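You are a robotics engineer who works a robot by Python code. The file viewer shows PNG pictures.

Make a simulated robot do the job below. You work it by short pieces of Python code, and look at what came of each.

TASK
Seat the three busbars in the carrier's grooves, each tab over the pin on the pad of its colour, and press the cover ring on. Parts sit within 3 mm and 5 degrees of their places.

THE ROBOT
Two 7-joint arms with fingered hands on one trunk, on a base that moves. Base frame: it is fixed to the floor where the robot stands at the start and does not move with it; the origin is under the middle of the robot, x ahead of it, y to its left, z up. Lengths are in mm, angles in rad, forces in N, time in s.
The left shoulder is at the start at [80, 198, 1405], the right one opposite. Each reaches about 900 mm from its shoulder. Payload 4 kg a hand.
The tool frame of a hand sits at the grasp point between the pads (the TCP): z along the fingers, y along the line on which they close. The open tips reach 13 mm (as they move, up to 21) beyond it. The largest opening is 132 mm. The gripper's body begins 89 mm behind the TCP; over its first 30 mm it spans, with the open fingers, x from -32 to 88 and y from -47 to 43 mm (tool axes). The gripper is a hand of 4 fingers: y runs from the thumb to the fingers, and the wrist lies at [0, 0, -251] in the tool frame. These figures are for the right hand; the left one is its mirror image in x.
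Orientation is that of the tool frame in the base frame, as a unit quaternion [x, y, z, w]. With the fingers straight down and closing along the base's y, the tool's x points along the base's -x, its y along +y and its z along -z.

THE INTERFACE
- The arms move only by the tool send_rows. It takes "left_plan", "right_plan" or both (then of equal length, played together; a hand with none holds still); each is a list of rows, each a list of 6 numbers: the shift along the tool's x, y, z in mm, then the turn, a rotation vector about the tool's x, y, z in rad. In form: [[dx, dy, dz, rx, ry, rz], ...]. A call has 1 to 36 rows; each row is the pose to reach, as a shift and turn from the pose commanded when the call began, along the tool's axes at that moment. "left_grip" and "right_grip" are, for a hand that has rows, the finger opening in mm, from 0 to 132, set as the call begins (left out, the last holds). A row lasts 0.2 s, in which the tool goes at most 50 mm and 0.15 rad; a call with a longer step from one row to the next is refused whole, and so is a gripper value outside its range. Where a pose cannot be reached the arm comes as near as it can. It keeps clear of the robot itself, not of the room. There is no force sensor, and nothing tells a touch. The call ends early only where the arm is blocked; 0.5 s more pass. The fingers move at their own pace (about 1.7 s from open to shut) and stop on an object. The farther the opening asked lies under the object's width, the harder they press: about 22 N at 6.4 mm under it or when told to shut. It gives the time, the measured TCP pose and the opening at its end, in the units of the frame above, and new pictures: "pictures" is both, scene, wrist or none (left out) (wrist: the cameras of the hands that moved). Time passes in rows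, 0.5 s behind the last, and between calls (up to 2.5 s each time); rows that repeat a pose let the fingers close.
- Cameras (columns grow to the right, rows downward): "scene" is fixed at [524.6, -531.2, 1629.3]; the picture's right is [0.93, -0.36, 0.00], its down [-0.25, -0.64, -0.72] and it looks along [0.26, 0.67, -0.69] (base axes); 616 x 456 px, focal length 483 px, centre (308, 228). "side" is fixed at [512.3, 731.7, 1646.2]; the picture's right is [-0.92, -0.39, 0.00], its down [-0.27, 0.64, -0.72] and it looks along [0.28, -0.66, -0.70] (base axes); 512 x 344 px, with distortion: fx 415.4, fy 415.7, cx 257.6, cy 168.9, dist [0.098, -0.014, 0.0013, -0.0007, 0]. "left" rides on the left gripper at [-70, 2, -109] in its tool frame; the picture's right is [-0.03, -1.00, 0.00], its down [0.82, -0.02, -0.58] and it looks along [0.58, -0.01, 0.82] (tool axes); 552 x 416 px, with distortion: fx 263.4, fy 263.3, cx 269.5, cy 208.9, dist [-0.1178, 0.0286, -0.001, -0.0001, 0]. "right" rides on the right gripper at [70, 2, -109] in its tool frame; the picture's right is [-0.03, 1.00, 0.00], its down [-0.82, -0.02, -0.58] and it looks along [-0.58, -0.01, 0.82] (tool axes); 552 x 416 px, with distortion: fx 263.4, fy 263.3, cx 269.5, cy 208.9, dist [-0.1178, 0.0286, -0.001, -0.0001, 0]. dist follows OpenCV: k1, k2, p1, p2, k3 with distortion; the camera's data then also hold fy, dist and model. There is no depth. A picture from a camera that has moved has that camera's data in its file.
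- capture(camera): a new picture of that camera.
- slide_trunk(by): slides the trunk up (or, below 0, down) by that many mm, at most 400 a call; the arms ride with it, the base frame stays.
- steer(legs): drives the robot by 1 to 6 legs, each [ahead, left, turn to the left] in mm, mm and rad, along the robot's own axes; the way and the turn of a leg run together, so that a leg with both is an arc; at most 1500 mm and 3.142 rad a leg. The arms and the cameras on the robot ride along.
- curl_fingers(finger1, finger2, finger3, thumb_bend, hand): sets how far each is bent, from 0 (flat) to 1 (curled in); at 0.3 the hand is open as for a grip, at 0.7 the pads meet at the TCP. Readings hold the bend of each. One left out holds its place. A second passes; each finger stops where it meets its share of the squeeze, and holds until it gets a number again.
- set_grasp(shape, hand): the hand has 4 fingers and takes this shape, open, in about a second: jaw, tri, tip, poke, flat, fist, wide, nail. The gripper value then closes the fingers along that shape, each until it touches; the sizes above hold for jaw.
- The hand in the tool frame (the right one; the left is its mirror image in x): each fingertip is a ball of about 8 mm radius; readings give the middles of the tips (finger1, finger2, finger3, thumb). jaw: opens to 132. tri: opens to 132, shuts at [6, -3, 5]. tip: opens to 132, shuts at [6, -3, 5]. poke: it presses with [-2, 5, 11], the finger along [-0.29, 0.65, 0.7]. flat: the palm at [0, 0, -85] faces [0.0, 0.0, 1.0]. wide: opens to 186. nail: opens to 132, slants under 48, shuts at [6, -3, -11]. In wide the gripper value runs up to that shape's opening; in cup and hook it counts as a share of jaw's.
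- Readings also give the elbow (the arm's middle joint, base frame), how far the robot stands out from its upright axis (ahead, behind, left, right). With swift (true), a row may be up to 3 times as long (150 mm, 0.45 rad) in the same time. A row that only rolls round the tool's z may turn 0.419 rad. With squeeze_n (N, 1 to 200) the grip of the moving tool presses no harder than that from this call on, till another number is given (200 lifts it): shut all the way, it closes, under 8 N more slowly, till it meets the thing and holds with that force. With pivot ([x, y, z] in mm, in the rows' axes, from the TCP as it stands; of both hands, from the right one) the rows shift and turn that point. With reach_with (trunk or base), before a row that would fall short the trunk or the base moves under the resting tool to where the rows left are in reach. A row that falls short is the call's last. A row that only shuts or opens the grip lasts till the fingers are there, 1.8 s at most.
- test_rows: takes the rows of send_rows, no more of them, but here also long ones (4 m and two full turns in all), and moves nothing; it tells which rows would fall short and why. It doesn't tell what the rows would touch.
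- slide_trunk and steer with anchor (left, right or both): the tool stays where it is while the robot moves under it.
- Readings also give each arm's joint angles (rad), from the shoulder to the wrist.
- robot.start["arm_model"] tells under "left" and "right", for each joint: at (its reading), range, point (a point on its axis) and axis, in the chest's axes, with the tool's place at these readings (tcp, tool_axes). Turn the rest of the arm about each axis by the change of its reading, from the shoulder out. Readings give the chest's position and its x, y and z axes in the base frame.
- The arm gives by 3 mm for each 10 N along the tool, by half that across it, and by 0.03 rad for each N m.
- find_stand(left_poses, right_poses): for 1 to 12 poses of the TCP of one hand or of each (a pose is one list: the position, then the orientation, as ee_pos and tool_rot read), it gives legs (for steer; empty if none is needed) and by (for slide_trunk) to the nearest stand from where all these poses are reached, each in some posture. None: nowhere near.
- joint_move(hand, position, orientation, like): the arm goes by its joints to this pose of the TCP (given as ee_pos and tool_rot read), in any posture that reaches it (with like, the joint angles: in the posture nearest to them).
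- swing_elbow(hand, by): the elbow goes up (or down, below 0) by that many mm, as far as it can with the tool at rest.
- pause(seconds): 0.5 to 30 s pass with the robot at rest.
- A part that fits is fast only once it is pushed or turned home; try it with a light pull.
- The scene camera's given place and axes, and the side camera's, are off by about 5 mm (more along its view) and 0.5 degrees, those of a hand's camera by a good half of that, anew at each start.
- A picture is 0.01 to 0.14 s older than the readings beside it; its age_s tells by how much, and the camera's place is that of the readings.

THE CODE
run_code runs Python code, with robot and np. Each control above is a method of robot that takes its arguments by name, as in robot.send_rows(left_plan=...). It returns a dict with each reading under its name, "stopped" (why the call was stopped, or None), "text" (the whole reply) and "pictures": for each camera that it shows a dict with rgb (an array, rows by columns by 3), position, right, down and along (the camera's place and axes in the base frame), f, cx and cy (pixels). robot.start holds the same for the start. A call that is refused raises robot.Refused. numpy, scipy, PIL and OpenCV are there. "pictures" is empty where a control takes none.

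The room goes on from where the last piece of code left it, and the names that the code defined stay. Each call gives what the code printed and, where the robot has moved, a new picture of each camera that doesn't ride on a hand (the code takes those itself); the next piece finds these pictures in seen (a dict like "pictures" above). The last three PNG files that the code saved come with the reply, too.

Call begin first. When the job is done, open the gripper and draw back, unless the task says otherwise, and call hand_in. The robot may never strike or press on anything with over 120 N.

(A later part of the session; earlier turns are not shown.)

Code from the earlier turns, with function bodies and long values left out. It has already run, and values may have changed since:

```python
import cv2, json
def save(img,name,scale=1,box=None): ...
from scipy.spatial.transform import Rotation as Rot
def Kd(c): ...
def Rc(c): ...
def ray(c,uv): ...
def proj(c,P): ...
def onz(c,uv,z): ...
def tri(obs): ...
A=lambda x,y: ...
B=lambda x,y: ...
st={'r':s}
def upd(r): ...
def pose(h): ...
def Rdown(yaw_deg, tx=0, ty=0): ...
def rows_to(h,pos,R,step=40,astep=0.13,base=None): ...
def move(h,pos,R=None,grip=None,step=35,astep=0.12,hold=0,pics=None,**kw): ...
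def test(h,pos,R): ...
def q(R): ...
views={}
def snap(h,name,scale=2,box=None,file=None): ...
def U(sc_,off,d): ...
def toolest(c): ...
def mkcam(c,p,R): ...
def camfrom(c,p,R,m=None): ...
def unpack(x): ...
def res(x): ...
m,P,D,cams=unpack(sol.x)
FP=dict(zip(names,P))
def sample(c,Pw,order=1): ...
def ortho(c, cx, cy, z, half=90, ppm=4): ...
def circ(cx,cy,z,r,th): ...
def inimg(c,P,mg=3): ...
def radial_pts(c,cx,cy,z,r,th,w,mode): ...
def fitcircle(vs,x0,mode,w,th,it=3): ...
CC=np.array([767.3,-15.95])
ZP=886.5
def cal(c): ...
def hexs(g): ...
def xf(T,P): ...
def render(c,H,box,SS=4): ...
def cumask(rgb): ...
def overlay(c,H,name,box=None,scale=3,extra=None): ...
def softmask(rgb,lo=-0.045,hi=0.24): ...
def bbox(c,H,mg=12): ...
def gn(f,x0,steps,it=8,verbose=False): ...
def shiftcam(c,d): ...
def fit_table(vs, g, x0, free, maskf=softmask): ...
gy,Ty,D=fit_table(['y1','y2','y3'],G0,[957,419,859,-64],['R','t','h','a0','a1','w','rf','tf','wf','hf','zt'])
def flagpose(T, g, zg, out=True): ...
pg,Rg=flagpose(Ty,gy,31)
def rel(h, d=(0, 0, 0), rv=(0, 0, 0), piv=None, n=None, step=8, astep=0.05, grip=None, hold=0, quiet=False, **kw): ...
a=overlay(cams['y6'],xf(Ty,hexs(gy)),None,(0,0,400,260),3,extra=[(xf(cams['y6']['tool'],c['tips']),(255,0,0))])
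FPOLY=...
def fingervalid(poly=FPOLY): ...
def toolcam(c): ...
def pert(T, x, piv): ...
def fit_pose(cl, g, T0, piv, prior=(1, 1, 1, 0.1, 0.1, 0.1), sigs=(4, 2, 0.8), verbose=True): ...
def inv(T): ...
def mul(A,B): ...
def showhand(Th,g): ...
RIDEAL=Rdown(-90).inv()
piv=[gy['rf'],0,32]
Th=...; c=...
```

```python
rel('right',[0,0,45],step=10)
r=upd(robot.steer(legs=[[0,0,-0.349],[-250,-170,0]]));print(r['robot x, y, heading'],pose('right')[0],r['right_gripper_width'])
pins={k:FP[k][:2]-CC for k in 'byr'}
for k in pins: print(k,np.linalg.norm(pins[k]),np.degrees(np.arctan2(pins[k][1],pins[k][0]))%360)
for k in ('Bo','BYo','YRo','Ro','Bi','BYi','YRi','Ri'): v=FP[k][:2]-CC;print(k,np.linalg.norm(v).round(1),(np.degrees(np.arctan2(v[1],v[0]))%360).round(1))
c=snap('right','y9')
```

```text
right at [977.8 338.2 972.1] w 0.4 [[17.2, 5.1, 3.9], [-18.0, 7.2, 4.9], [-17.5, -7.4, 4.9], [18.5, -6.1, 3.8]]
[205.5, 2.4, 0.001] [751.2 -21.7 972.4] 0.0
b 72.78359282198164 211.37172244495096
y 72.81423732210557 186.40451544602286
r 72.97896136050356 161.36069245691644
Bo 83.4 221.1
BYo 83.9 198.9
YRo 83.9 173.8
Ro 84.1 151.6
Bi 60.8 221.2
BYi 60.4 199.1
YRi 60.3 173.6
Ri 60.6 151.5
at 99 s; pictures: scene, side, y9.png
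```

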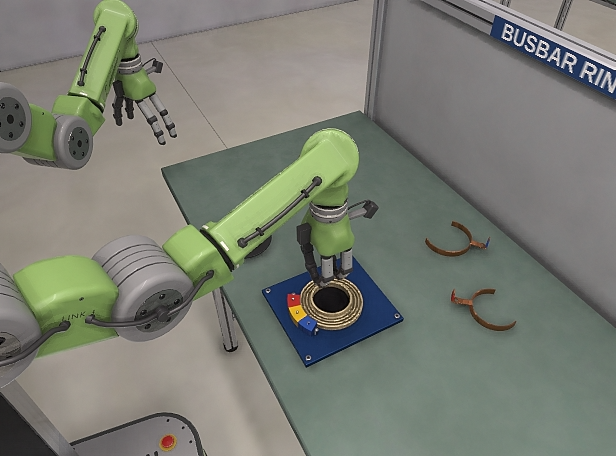

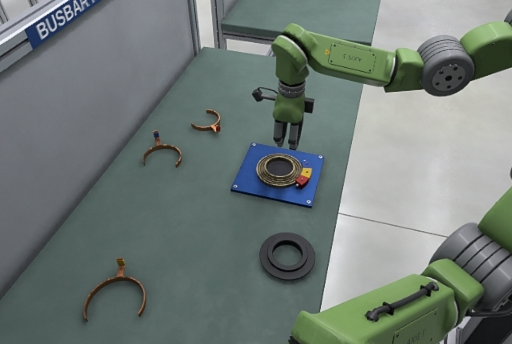

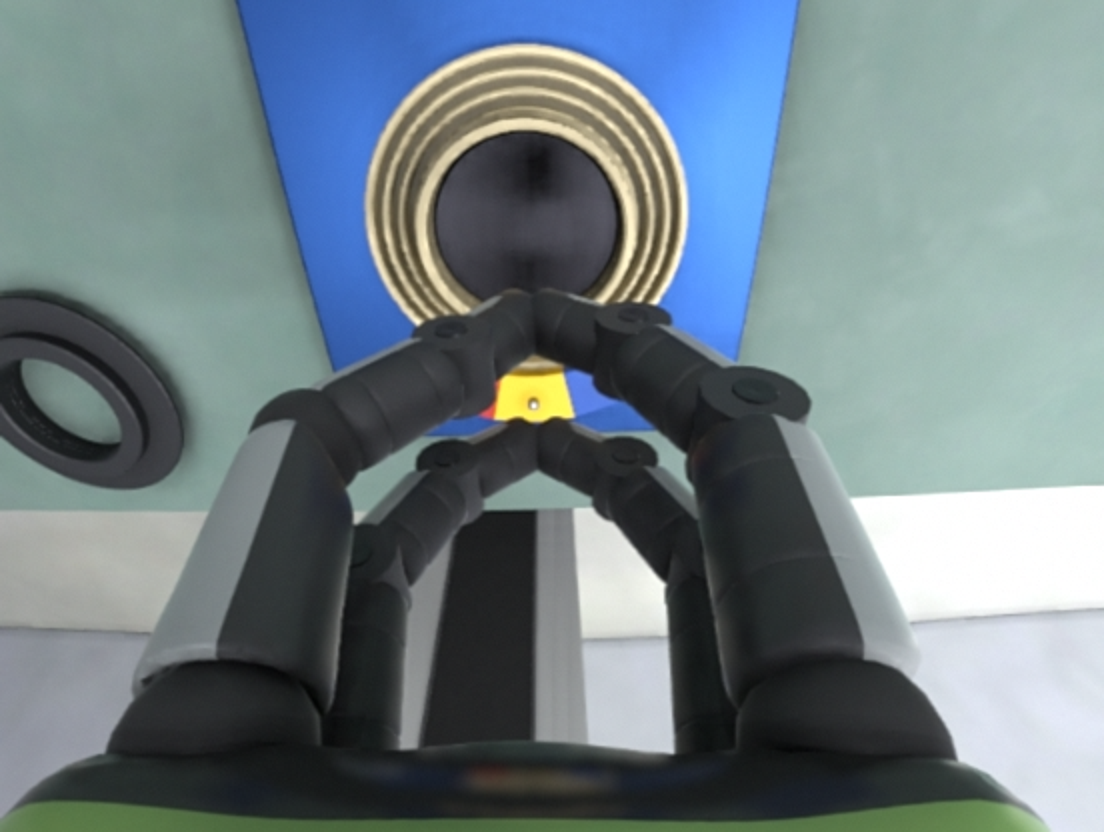

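```python
def shift(a,b,box):
    A_=views[a]['rgb'][box[1]:box[3],box[0]:box[2]].astype(np.float32).mean(-1);B_=views[b]['rgb'][box[1]:box[3],box[0]:box[2]].astype(np.float32).mean(-1)
    W=np.eye(2,3,dtype=np.float32)
    cv2.findTransformECC(A_,B_,W,cv2.MOTION_TRANSLATION,(3,100,1e-6),None,3);return W[:,2]
for bx in [(45,45,85,70),(205,120,250,150),(255,150,280,192),(300,140,350,200),(190,150,245,215)]:
    print(bx,shift('y7','y8',bx))
print('pin base/top',[onz(cams['c8'],list(U(4,(130,40),{'a':(508,287)}).values()),ZP)],[proj(cams['c8'],[[694.9,-24.1,z]])[0]*4-[520,160]+1.5 for z in (886.5,890,892,894)])
r=upd(robot.steer(legs=[[265,190,0],[0,0,0.38]]));print(r['robot x, y, heading'],pose('right')[0])
move('right',[950,400,950],Rdown(206),grip=132)
c=snap('right','y10',3,(100,0,450,330));cams['y10']=cal(c)
move('right',[960,385,935],Rdown(120))
c=snap('right','y11',3,(100,0,450,330));cams['y11']=cal(c)
```

```text
(45, 45, 85, 70) [0.55 0.4 ]
(205, 120, 250, 150) [0.19 0.07]
(255, 150, 280, 192) [0.21 0.05]
(300, 140, 350, 200) [ 0.18 -0.02]
(190, 150, 245, 215) [0.11 0.04]
pin base/top [array([[695.79, -24.21, 886.5 ]])] [array([508.4 , 281.99]), array([508.18, 305.18]), array([508.05, 318.69]), array([507.93, 332.4 ])]
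[472.4, 190.7, 0.381] [985.6 371.8 972.6]
right at [951.2 398.9 949.6] err [ 1.2 -1.1 -0.4] rot err deg [ 0.22  0.05 -0.12] w 125.2
right at [958.8 386.5 934.8] err [-1.2  1.5 -0.2] rot err deg [-0.45  0.13  0.16] w 131.1
at 107 s; pictures: scene, side, y10.png, y11.png
```

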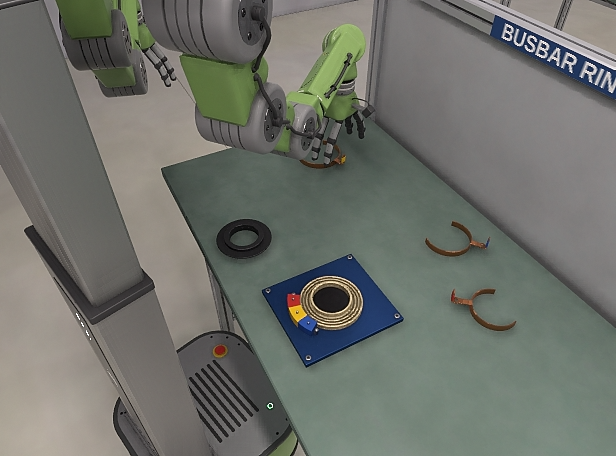

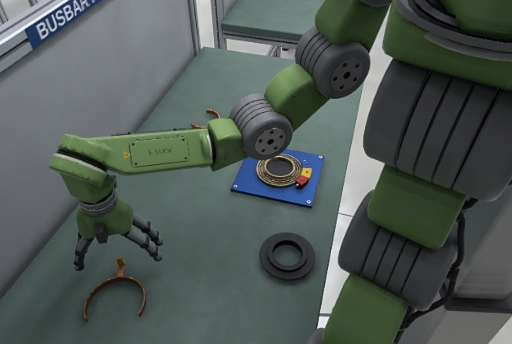

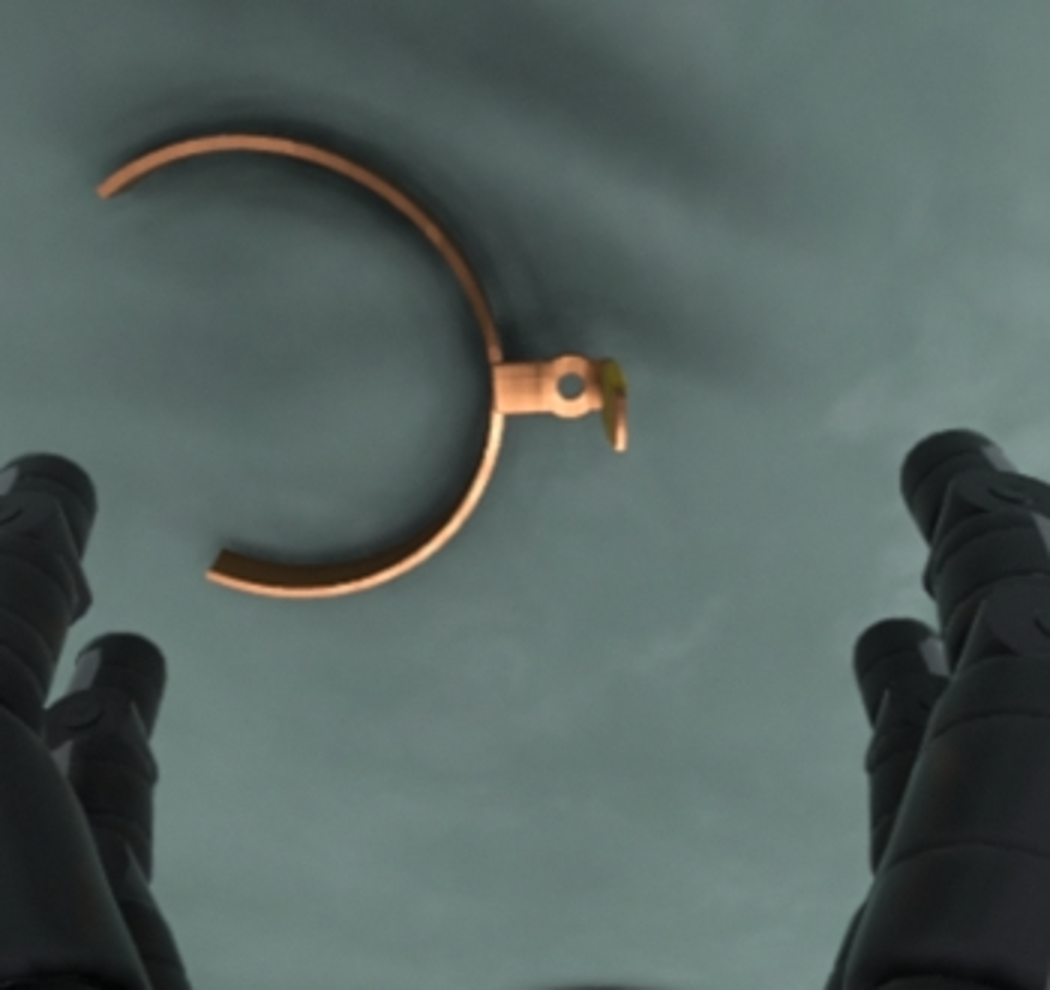

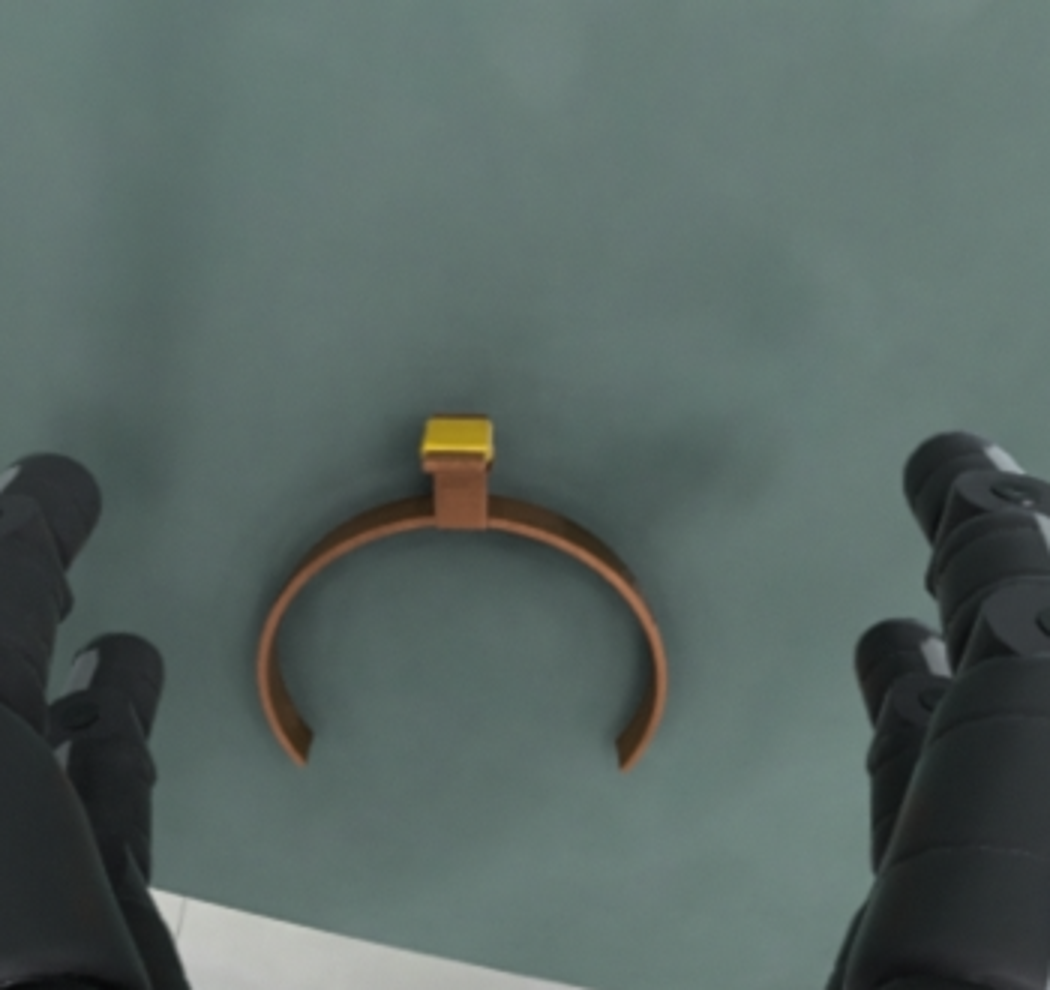

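```python
hp=onz(cams['y10'],list(U(3,(100,0),{'a':(570,386),'b':(103,193),'c':(209,576)}).values()),873.5);print(hp)
mid=(hp[1]+hp[2])/2;u=(hp[0]-mid)[:2];u/=np.linalg.norm(u);c0=hp[0][:2]-73*u
_,Ty,D=fit_table(['y10','y11'],gy,[c0[0],c0[1],859.8,np.degrees(np.arctan2(u[1],u[0]))],[])
Ty=(np.r_[Ty[0][:2],859.7],Ty[1])
pg,Rg=flagpose(Ty,gy,25.5)
test('right',pg+[0,0,40],Rg)
move('right',pg+[0,0,45],Rg,grip=30)
move('right',pg+[0,0,22],Rg)
def look_table(name,g,T,poly=None):
    c=snap('right',name);cams[name]=cal(c);ct=toolcam(c)
    Th=mul(inv(cams[name]['tool']),T)
    V=np.ones((416,552),bool);V[138:]=False
    V[138:190,245:285]=True
    Th=fit_pose([(ct,softmask(c['rgb']),V)],g,Th,[g['rf'],0,26],prior=(.1,.1,10,20,20,.1),sigs=(3,1.5,.8))
    print('pinch in model',xf(inv(Th),[18,0,4.5]),'rot',np.degrees((RIDEAL.inv()*Th[1]).as_rotvec()))
    overlay(ct,xf(Th,hexs(g)),name+'.png',(0,0,400,260),3,extra=[(c['tips'],(255,0,0))])
    return Th
Th=look_table('y12',gy,Ty)
```

```text
[[967.19 391.05 873.5 ]
 [965.97 502.57 873.5 ]
 [878.76 458.95 873.5 ]]
pose [935.02 456.65 860.76 -63.14] cost 238.4 {} D [[0.3, -0.2, -0.1], [-0.3, 0.2, 0.1]]
every row is in reach
right fingertips at the last pose, as now bent (base frame): [[1005.0, 318.0, 924.0], [973.0, 302.0, 924.0], [907.0, 433.0, 924.0], [939.0, 449.0, 925.0]]
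right at [956.7 375.6 935.3] err [0.64 0.34 0.1 ] rot err deg [ 0.36 -0.03  0.1 ] w 30.4
right at [955.  376.  911.8] err [-1.06  0.74 -0.4 ] rot err deg [-0.03  0.11  0.08] w 30.5
fit [-0.35 -0.04  0.08  0.01  0.04 -0.05] cost 194.2
pinch in model [82.21 -0.72 47.33] rot [ 0.05  0.02 -0.12]
at 111 s; pictures: scene, side, y12.png
```

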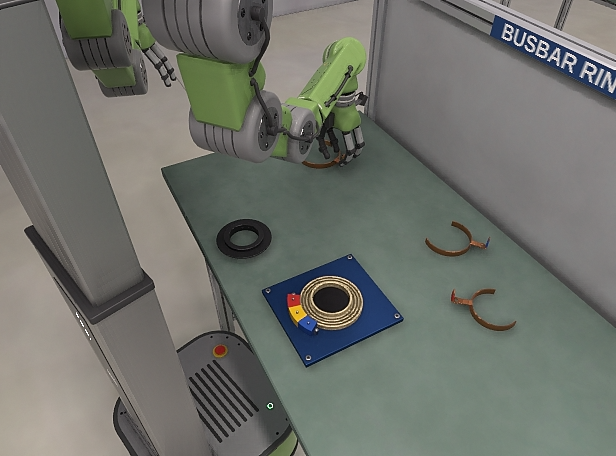

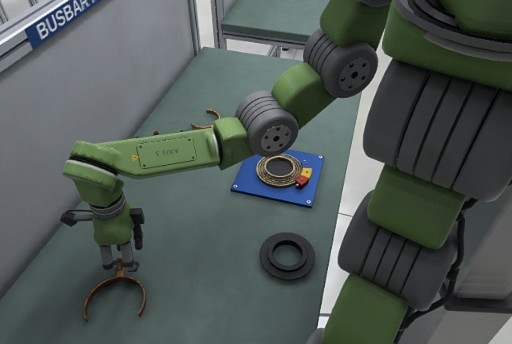

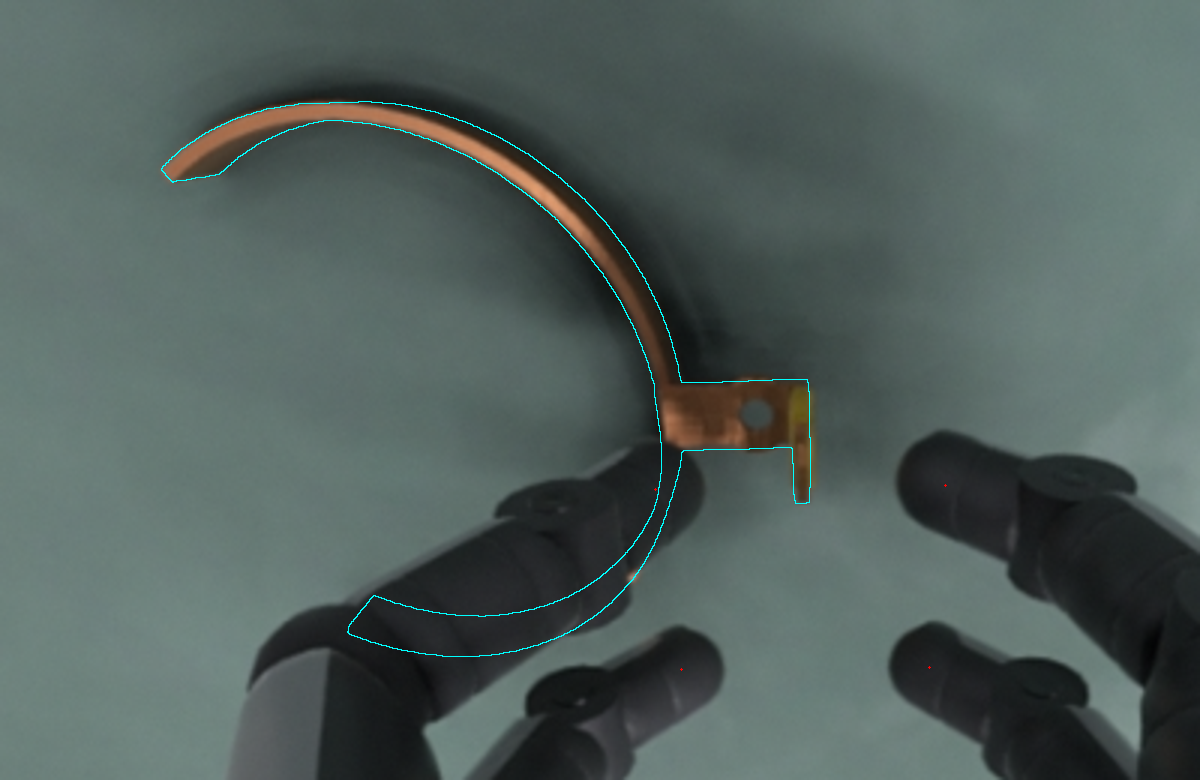

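```python
rel('right',np.array([0,0,-22])+Rg.apply([0.8,0,0]))
rel('right',grip=0,hold=6)
def inhand(name,g,Th,prior=(.5,.5,2,.1,.1,.1),sigs=(6,3,1.5,.8),maskf=softmask):
    c=snap('right',name);cams[name]=cal(c);ct=toolcam(c)
    Th=fit_pose([(ct,maskf(c['rgb']),fingervalid())],g,Th,[g['rf'],0,26],prior=prior,sigs=sigs,verbose=False)
    print(name,'t',st['r']['t'],'w',st['r']['right_gripper_width'],end=' ');showhand(Th,g)
    return Th
Th=(Th[0]+[-0.8,0,-22],Th[1])
Th=inhand('y13',gy,Th)
rel('right',[0,0,12],step=3)
Th=inhand('y14',gy,Th)
for i in range(3):
    upd(robot.pause(seconds=4));print(st['r']['right_fingertips'],st['r']['right_bend'])
    c=snap('right','y%d'%(15+i))
    print([shift('y14','y%d'%(15+i),bx).round(2) for bx in [(45,45,85,70),(205,120,250,150),(255,150,280,192),(300,140,350,200),(190,150,245,215),(230,205,310,240)]])
save(np.vstack([views[n]['rgb'][0:250,0:400] for n in ('y13','y14','y17')]),'a.png',2)
```

```text
right at [957.6 375.8 891. ] w 30.5 [[17.5, 23.0, 6.1], [-18.6, 22.3, 5.6], [-17.8, -23.3, 5.5], [18.4, -23.0, 5.5]]
right at [957.4 375.6 890.9] w 0.0 [[17.8, 6.7, 5.5], [-17.9, 4.6, 4.6], [-17.7, -4.1, 4.8], [17.6, -6.7, 5.6]]
y13 t 114.4 w 0.0 pinch in model [81.62 -0.13 26.32] rot vs ideal (model axes, deg) [ 0.2   1.01 -0.32]
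right at [956.3 376.6 902.8] w 0.0 [[17.8, 6.7, 5.5], [-17.9, 4.6, 4.6], [-17.7, -4.1, 4.8], [17.6, -6.7, 5.6]]
y14 t 115.5 w 0.0 pinch in model [81.63  0.02 26.39] rot vs ideal (model axes, deg) [-0.08 -0.1  -0.5 ]
[[17.8, 6.7, 5.5], [-17.9, 4.6, 4.6], [-17.7, -4.1, 4.8], [17.6, -6.7, 5.6]] [0.7, 0.71, 0.72, 0.71]
[array([-0.04, -0.06], dtype=float32), array([0.05, 0.01], dtype=float32), array([0.04, 0.11], dtype=float32), array([-0.04,  0.01], dtype=float32), array([ 0.04, -0.01], dtype=float32), array([-0.03, -0.01], dtype=float32)]
[[17.8, 6.7, 5.5], [-17.9, 4.6, 4.6], [-17.7, -4.1, 4.8], [17.6, -6.7, 5.6]] [0.7, 0.71, 0.72, 0.71]
[array([-2.22,  0.85], dtype=float32), array([-0.05, -0.12], dtype=float32), array([0.06, 0.15], dtype=float32), array([-0.  ,  0.02], dtype=float32), array([ 0.  , -0.02], dtype=float32), array([-0.01, -0.01], dtype=float32)]
[[17.8, 6.7, 5.5], [-17.9, 4.6, 4.6], [-17.7, -4.1, 4.8], [17.6, -6.7, 5.6]] [0.7, 0.71, 0.72, 0.71]
[array([-1.37,  0.75], dtype=float32), array([-0.03, -0.09], dtype=float32), array([0.06, 0.06], dtype=float32), array([-0.01,  0.02], dtype=float32), array([ 0.03, -0.02], dtype=float32), array([-0.03, -0.02], dtype=float32)]
at 128 s; pictures: scene, side, y16.png, y17.png, a.png
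```

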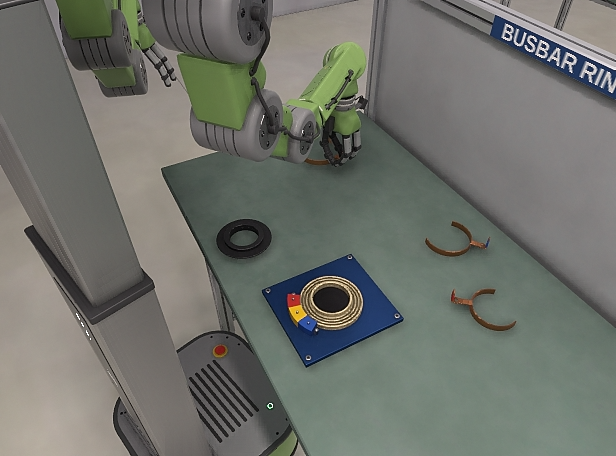

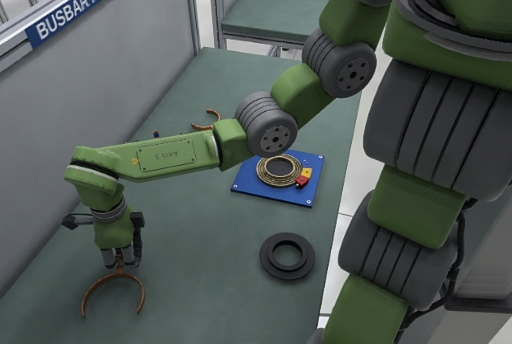

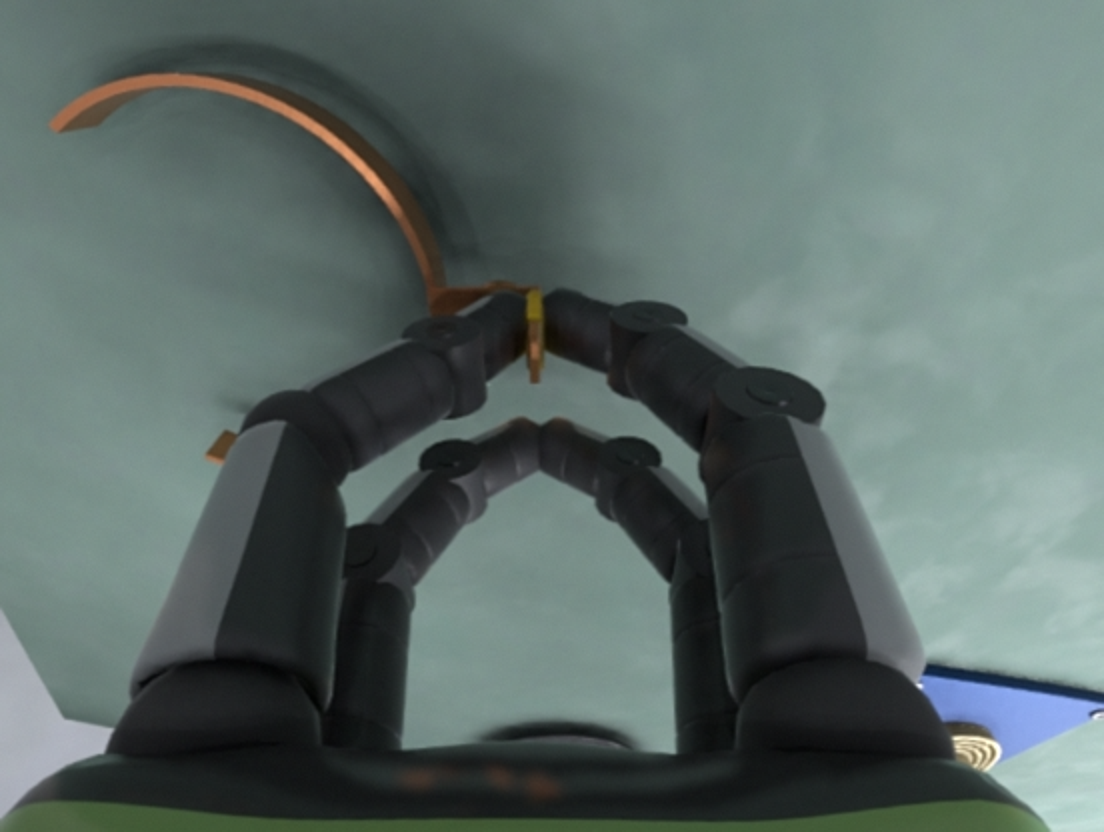

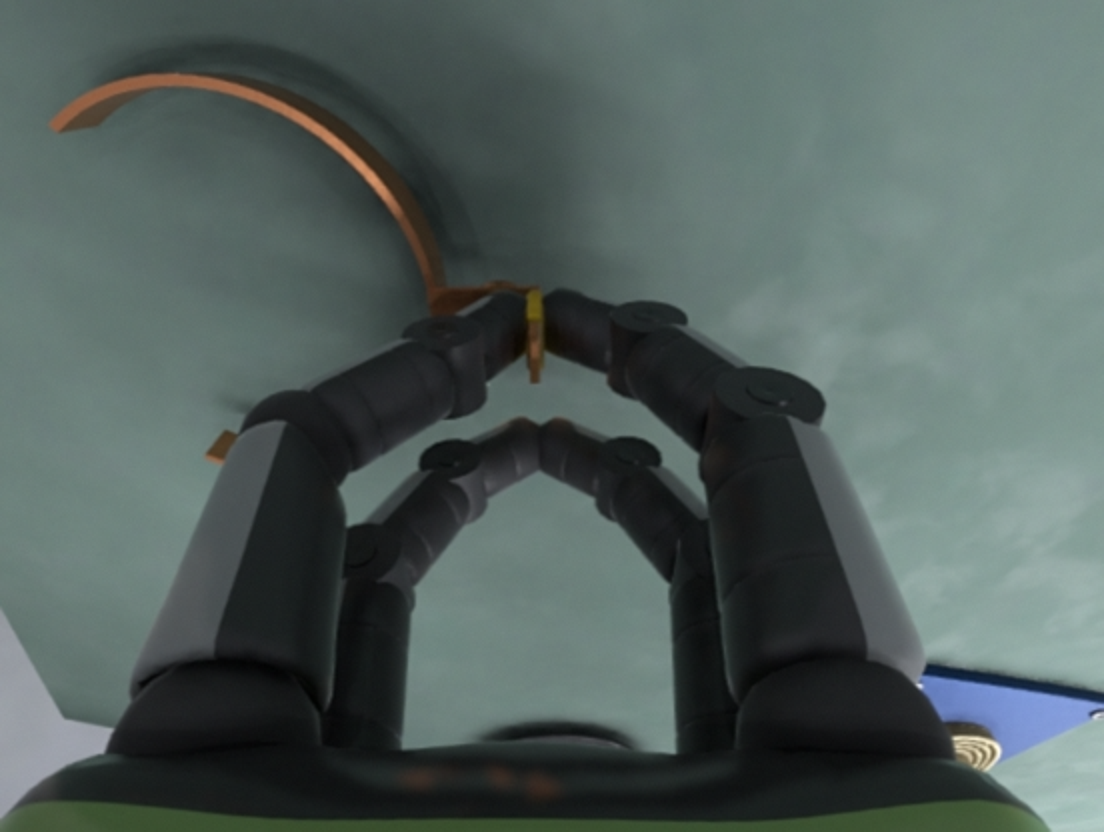

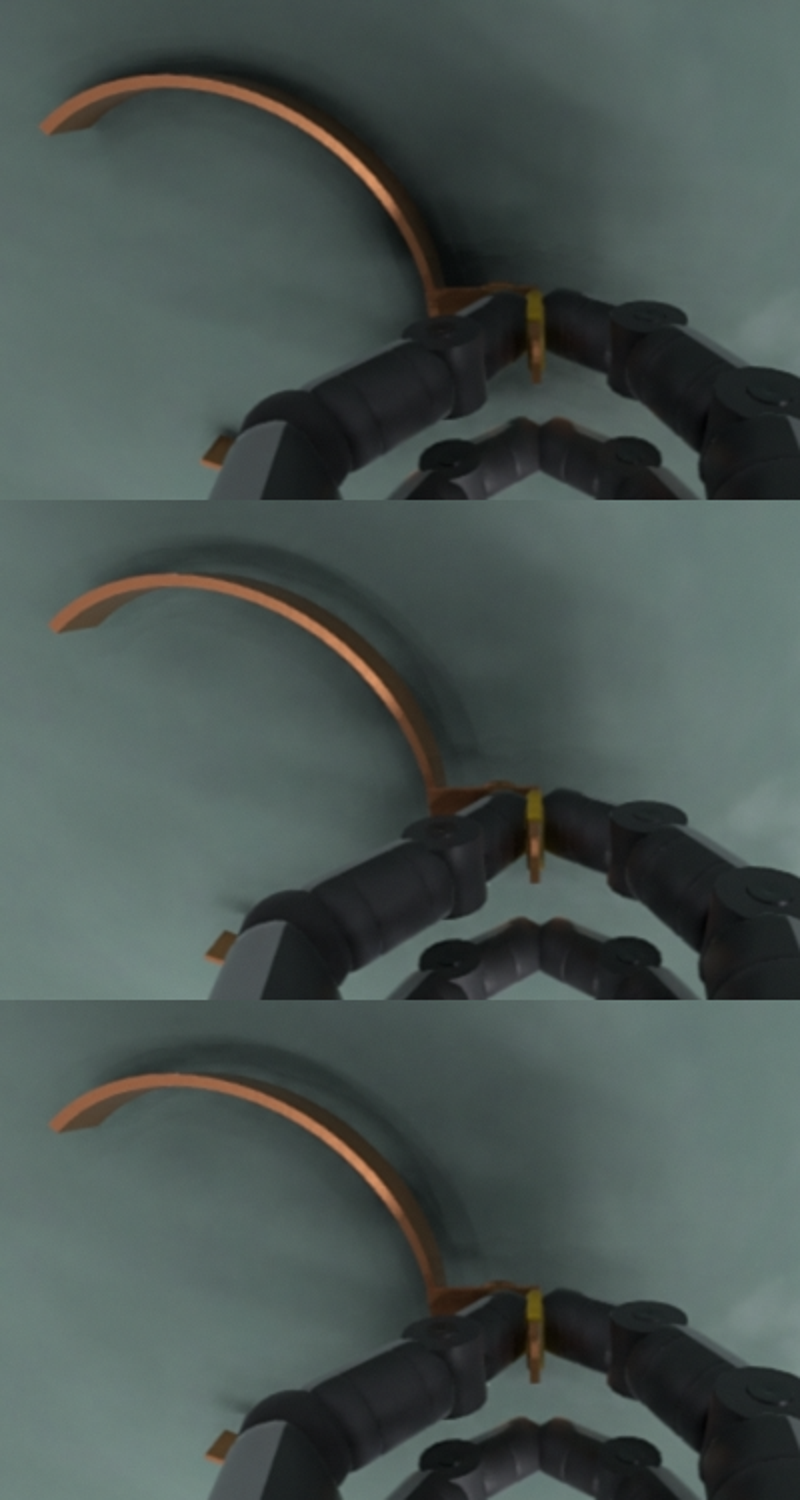

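```python
rel('right',[0,0,10],n=1,quiet=True)
rel('right',[0,0,-10],n=1,quiet=True)
Th=inhand('y18',gy,Th)
rel('right',[0,-60,0],n=3,quiet=True)
rel('right',[-40,0,0],n=2,quiet=True)
Th=inhand('y19',gy,Th)
rel('right',rv=[0,0,-40],astep=0.12,quiet=True)
Th=inhand('y20',gy,Th)
print(st['r']['right_fingertips'])
```

```text
y18 t 128.7 w 0.0 pinch in model [81.64  0.09 26.56] rot vs ideal (model axes, deg) [-0.13 -0.13 -0.56]
y19 t 130.7 w 0.0 pinch in model [81.79  0.22 26.72] rot vs ideal (model axes, deg) [ 0.2  -0.78 -0.53]
y20 t 132.3 w 0.0 pinch in model [81.74  0.14 26.95] rot vs ideal (model axes, deg) [-0.09 -0.53 -0.65]
[[17.8, 6.7, 5.5], [-17.9, 4.6, 4.6], [-17.7, -4.1, 4.8], [17.6, -6.7, 5.6]]
at 132 s; pictures: scene, side, y18.png, y19.png, y20.png
```

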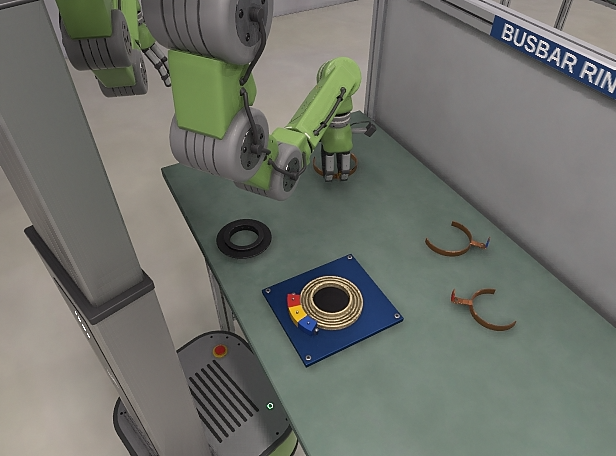

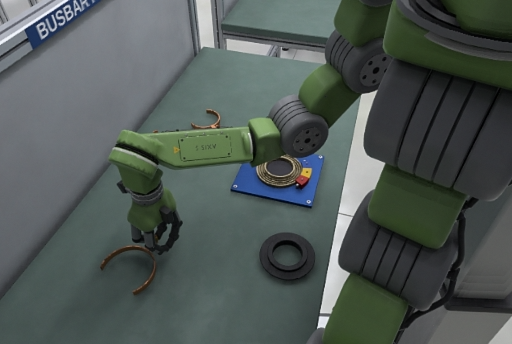

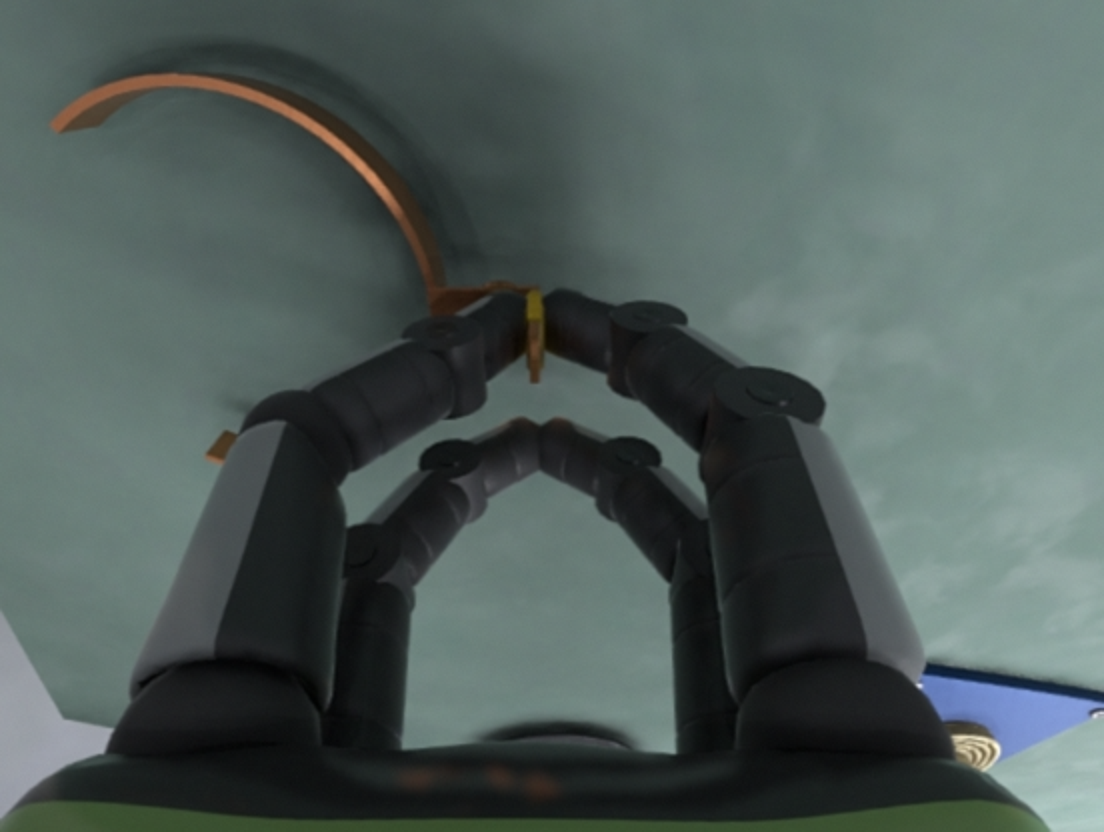

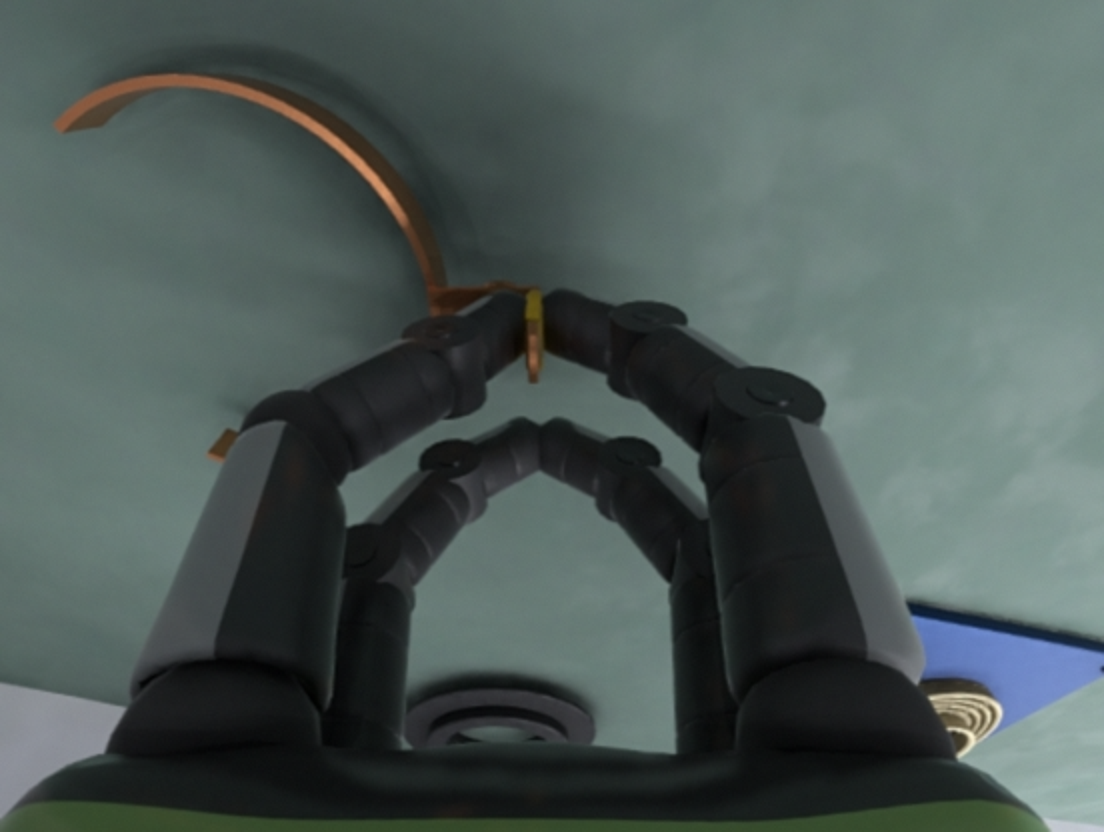

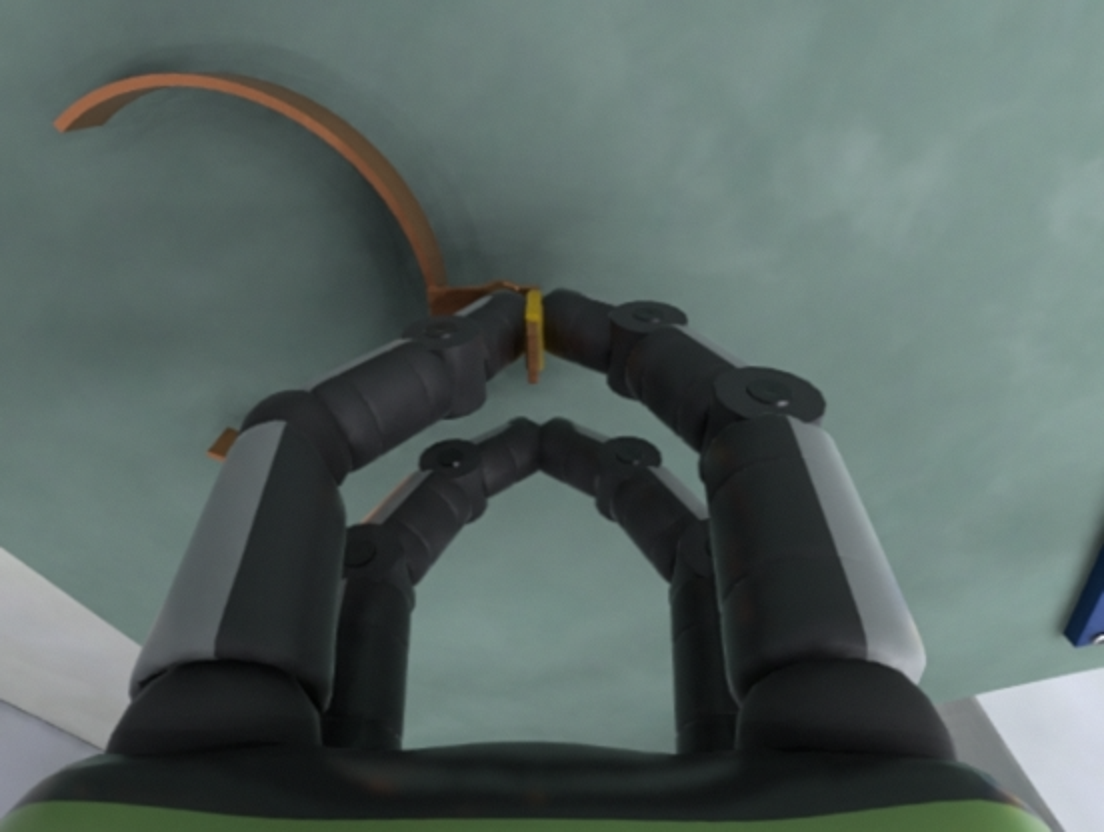

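```python
def held(name,ref,box=(60,20,240,140)):
    c=snap('right',name)
    a=cumask(c['rgb']);b=cumask(views[ref]['rgb'])
    mk=b>0.17;mk[150:]=False
    f=(a[mk]>0.12).mean();print(name,'copper where expected: %.2f'%f,st['r']['right_fingertips']);return f>0.6
rel('right',[0,0,20],step=4)
rel('right',rv=[0,0,-48],astep=0.08,quiet=True)
assert held('y21','y20')
r=upd(robot.steer(legs=[[0,0,-0.381]]));print(r['robot x, y, heading'],pose('right')[0])
Th=inhand('y22',gy,Th)
assert held('y22','y20')
rel('right',[20,0,17],step=4)
r=upd(robot.steer(legs=[[-260,-160,0]]));print(r['robot x, y, heading'],pose('right')[0])
held('y23','y20')
```

```text
right at [915.7 315.6 921.5] w 0.0 [[17.8, 6.7, 5.5], [-17.9, 4.6, 4.6], [-17.7, -4.1, 4.8], [17.6, -6.7, 5.6]]
y21 copper where expected: 1.00 [[17.8, 6.7, 5.5], [-17.9, 4.6, 4.6], [-17.7, -4.1, 4.8], [17.6, -6.7, 5.6]]
[473.0, 188.8, -0.001] [931.6 139.7 922.8]
y22 t 137.5 w 0.0 pinch in model [81.83  0.15 27.16] rot vs ideal (model axes, deg) [ 0.26 -1.02 -1.02]
y22 copper where expected: 0.91 [[17.8, 6.7, 5.5], [-17.9, 4.6, 4.6], [-17.7, -4.1, 4.8], [17.6, -6.7, 5.6]]
right at [951.2 140.8 938.8] w 0.0 [[17.8, 6.7, 5.5], [-17.9, 4.6, 4.6], [-17.7, -4.1, 4.8], [17.6, -6.7, 5.6]]
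[213.1, 29.4, -0.009] [687.6 -18.2 939.9]
y23 copper where expected: 0.88 [[17.8, 6.7, 5.5], [-17.9, 4.6, 4.6], [-17.7, -4.1, 4.8], [17.6, -6.7, 5.6]]
at 142 s; pictures: scene, side, y21.png, y22.png, y23.png
```

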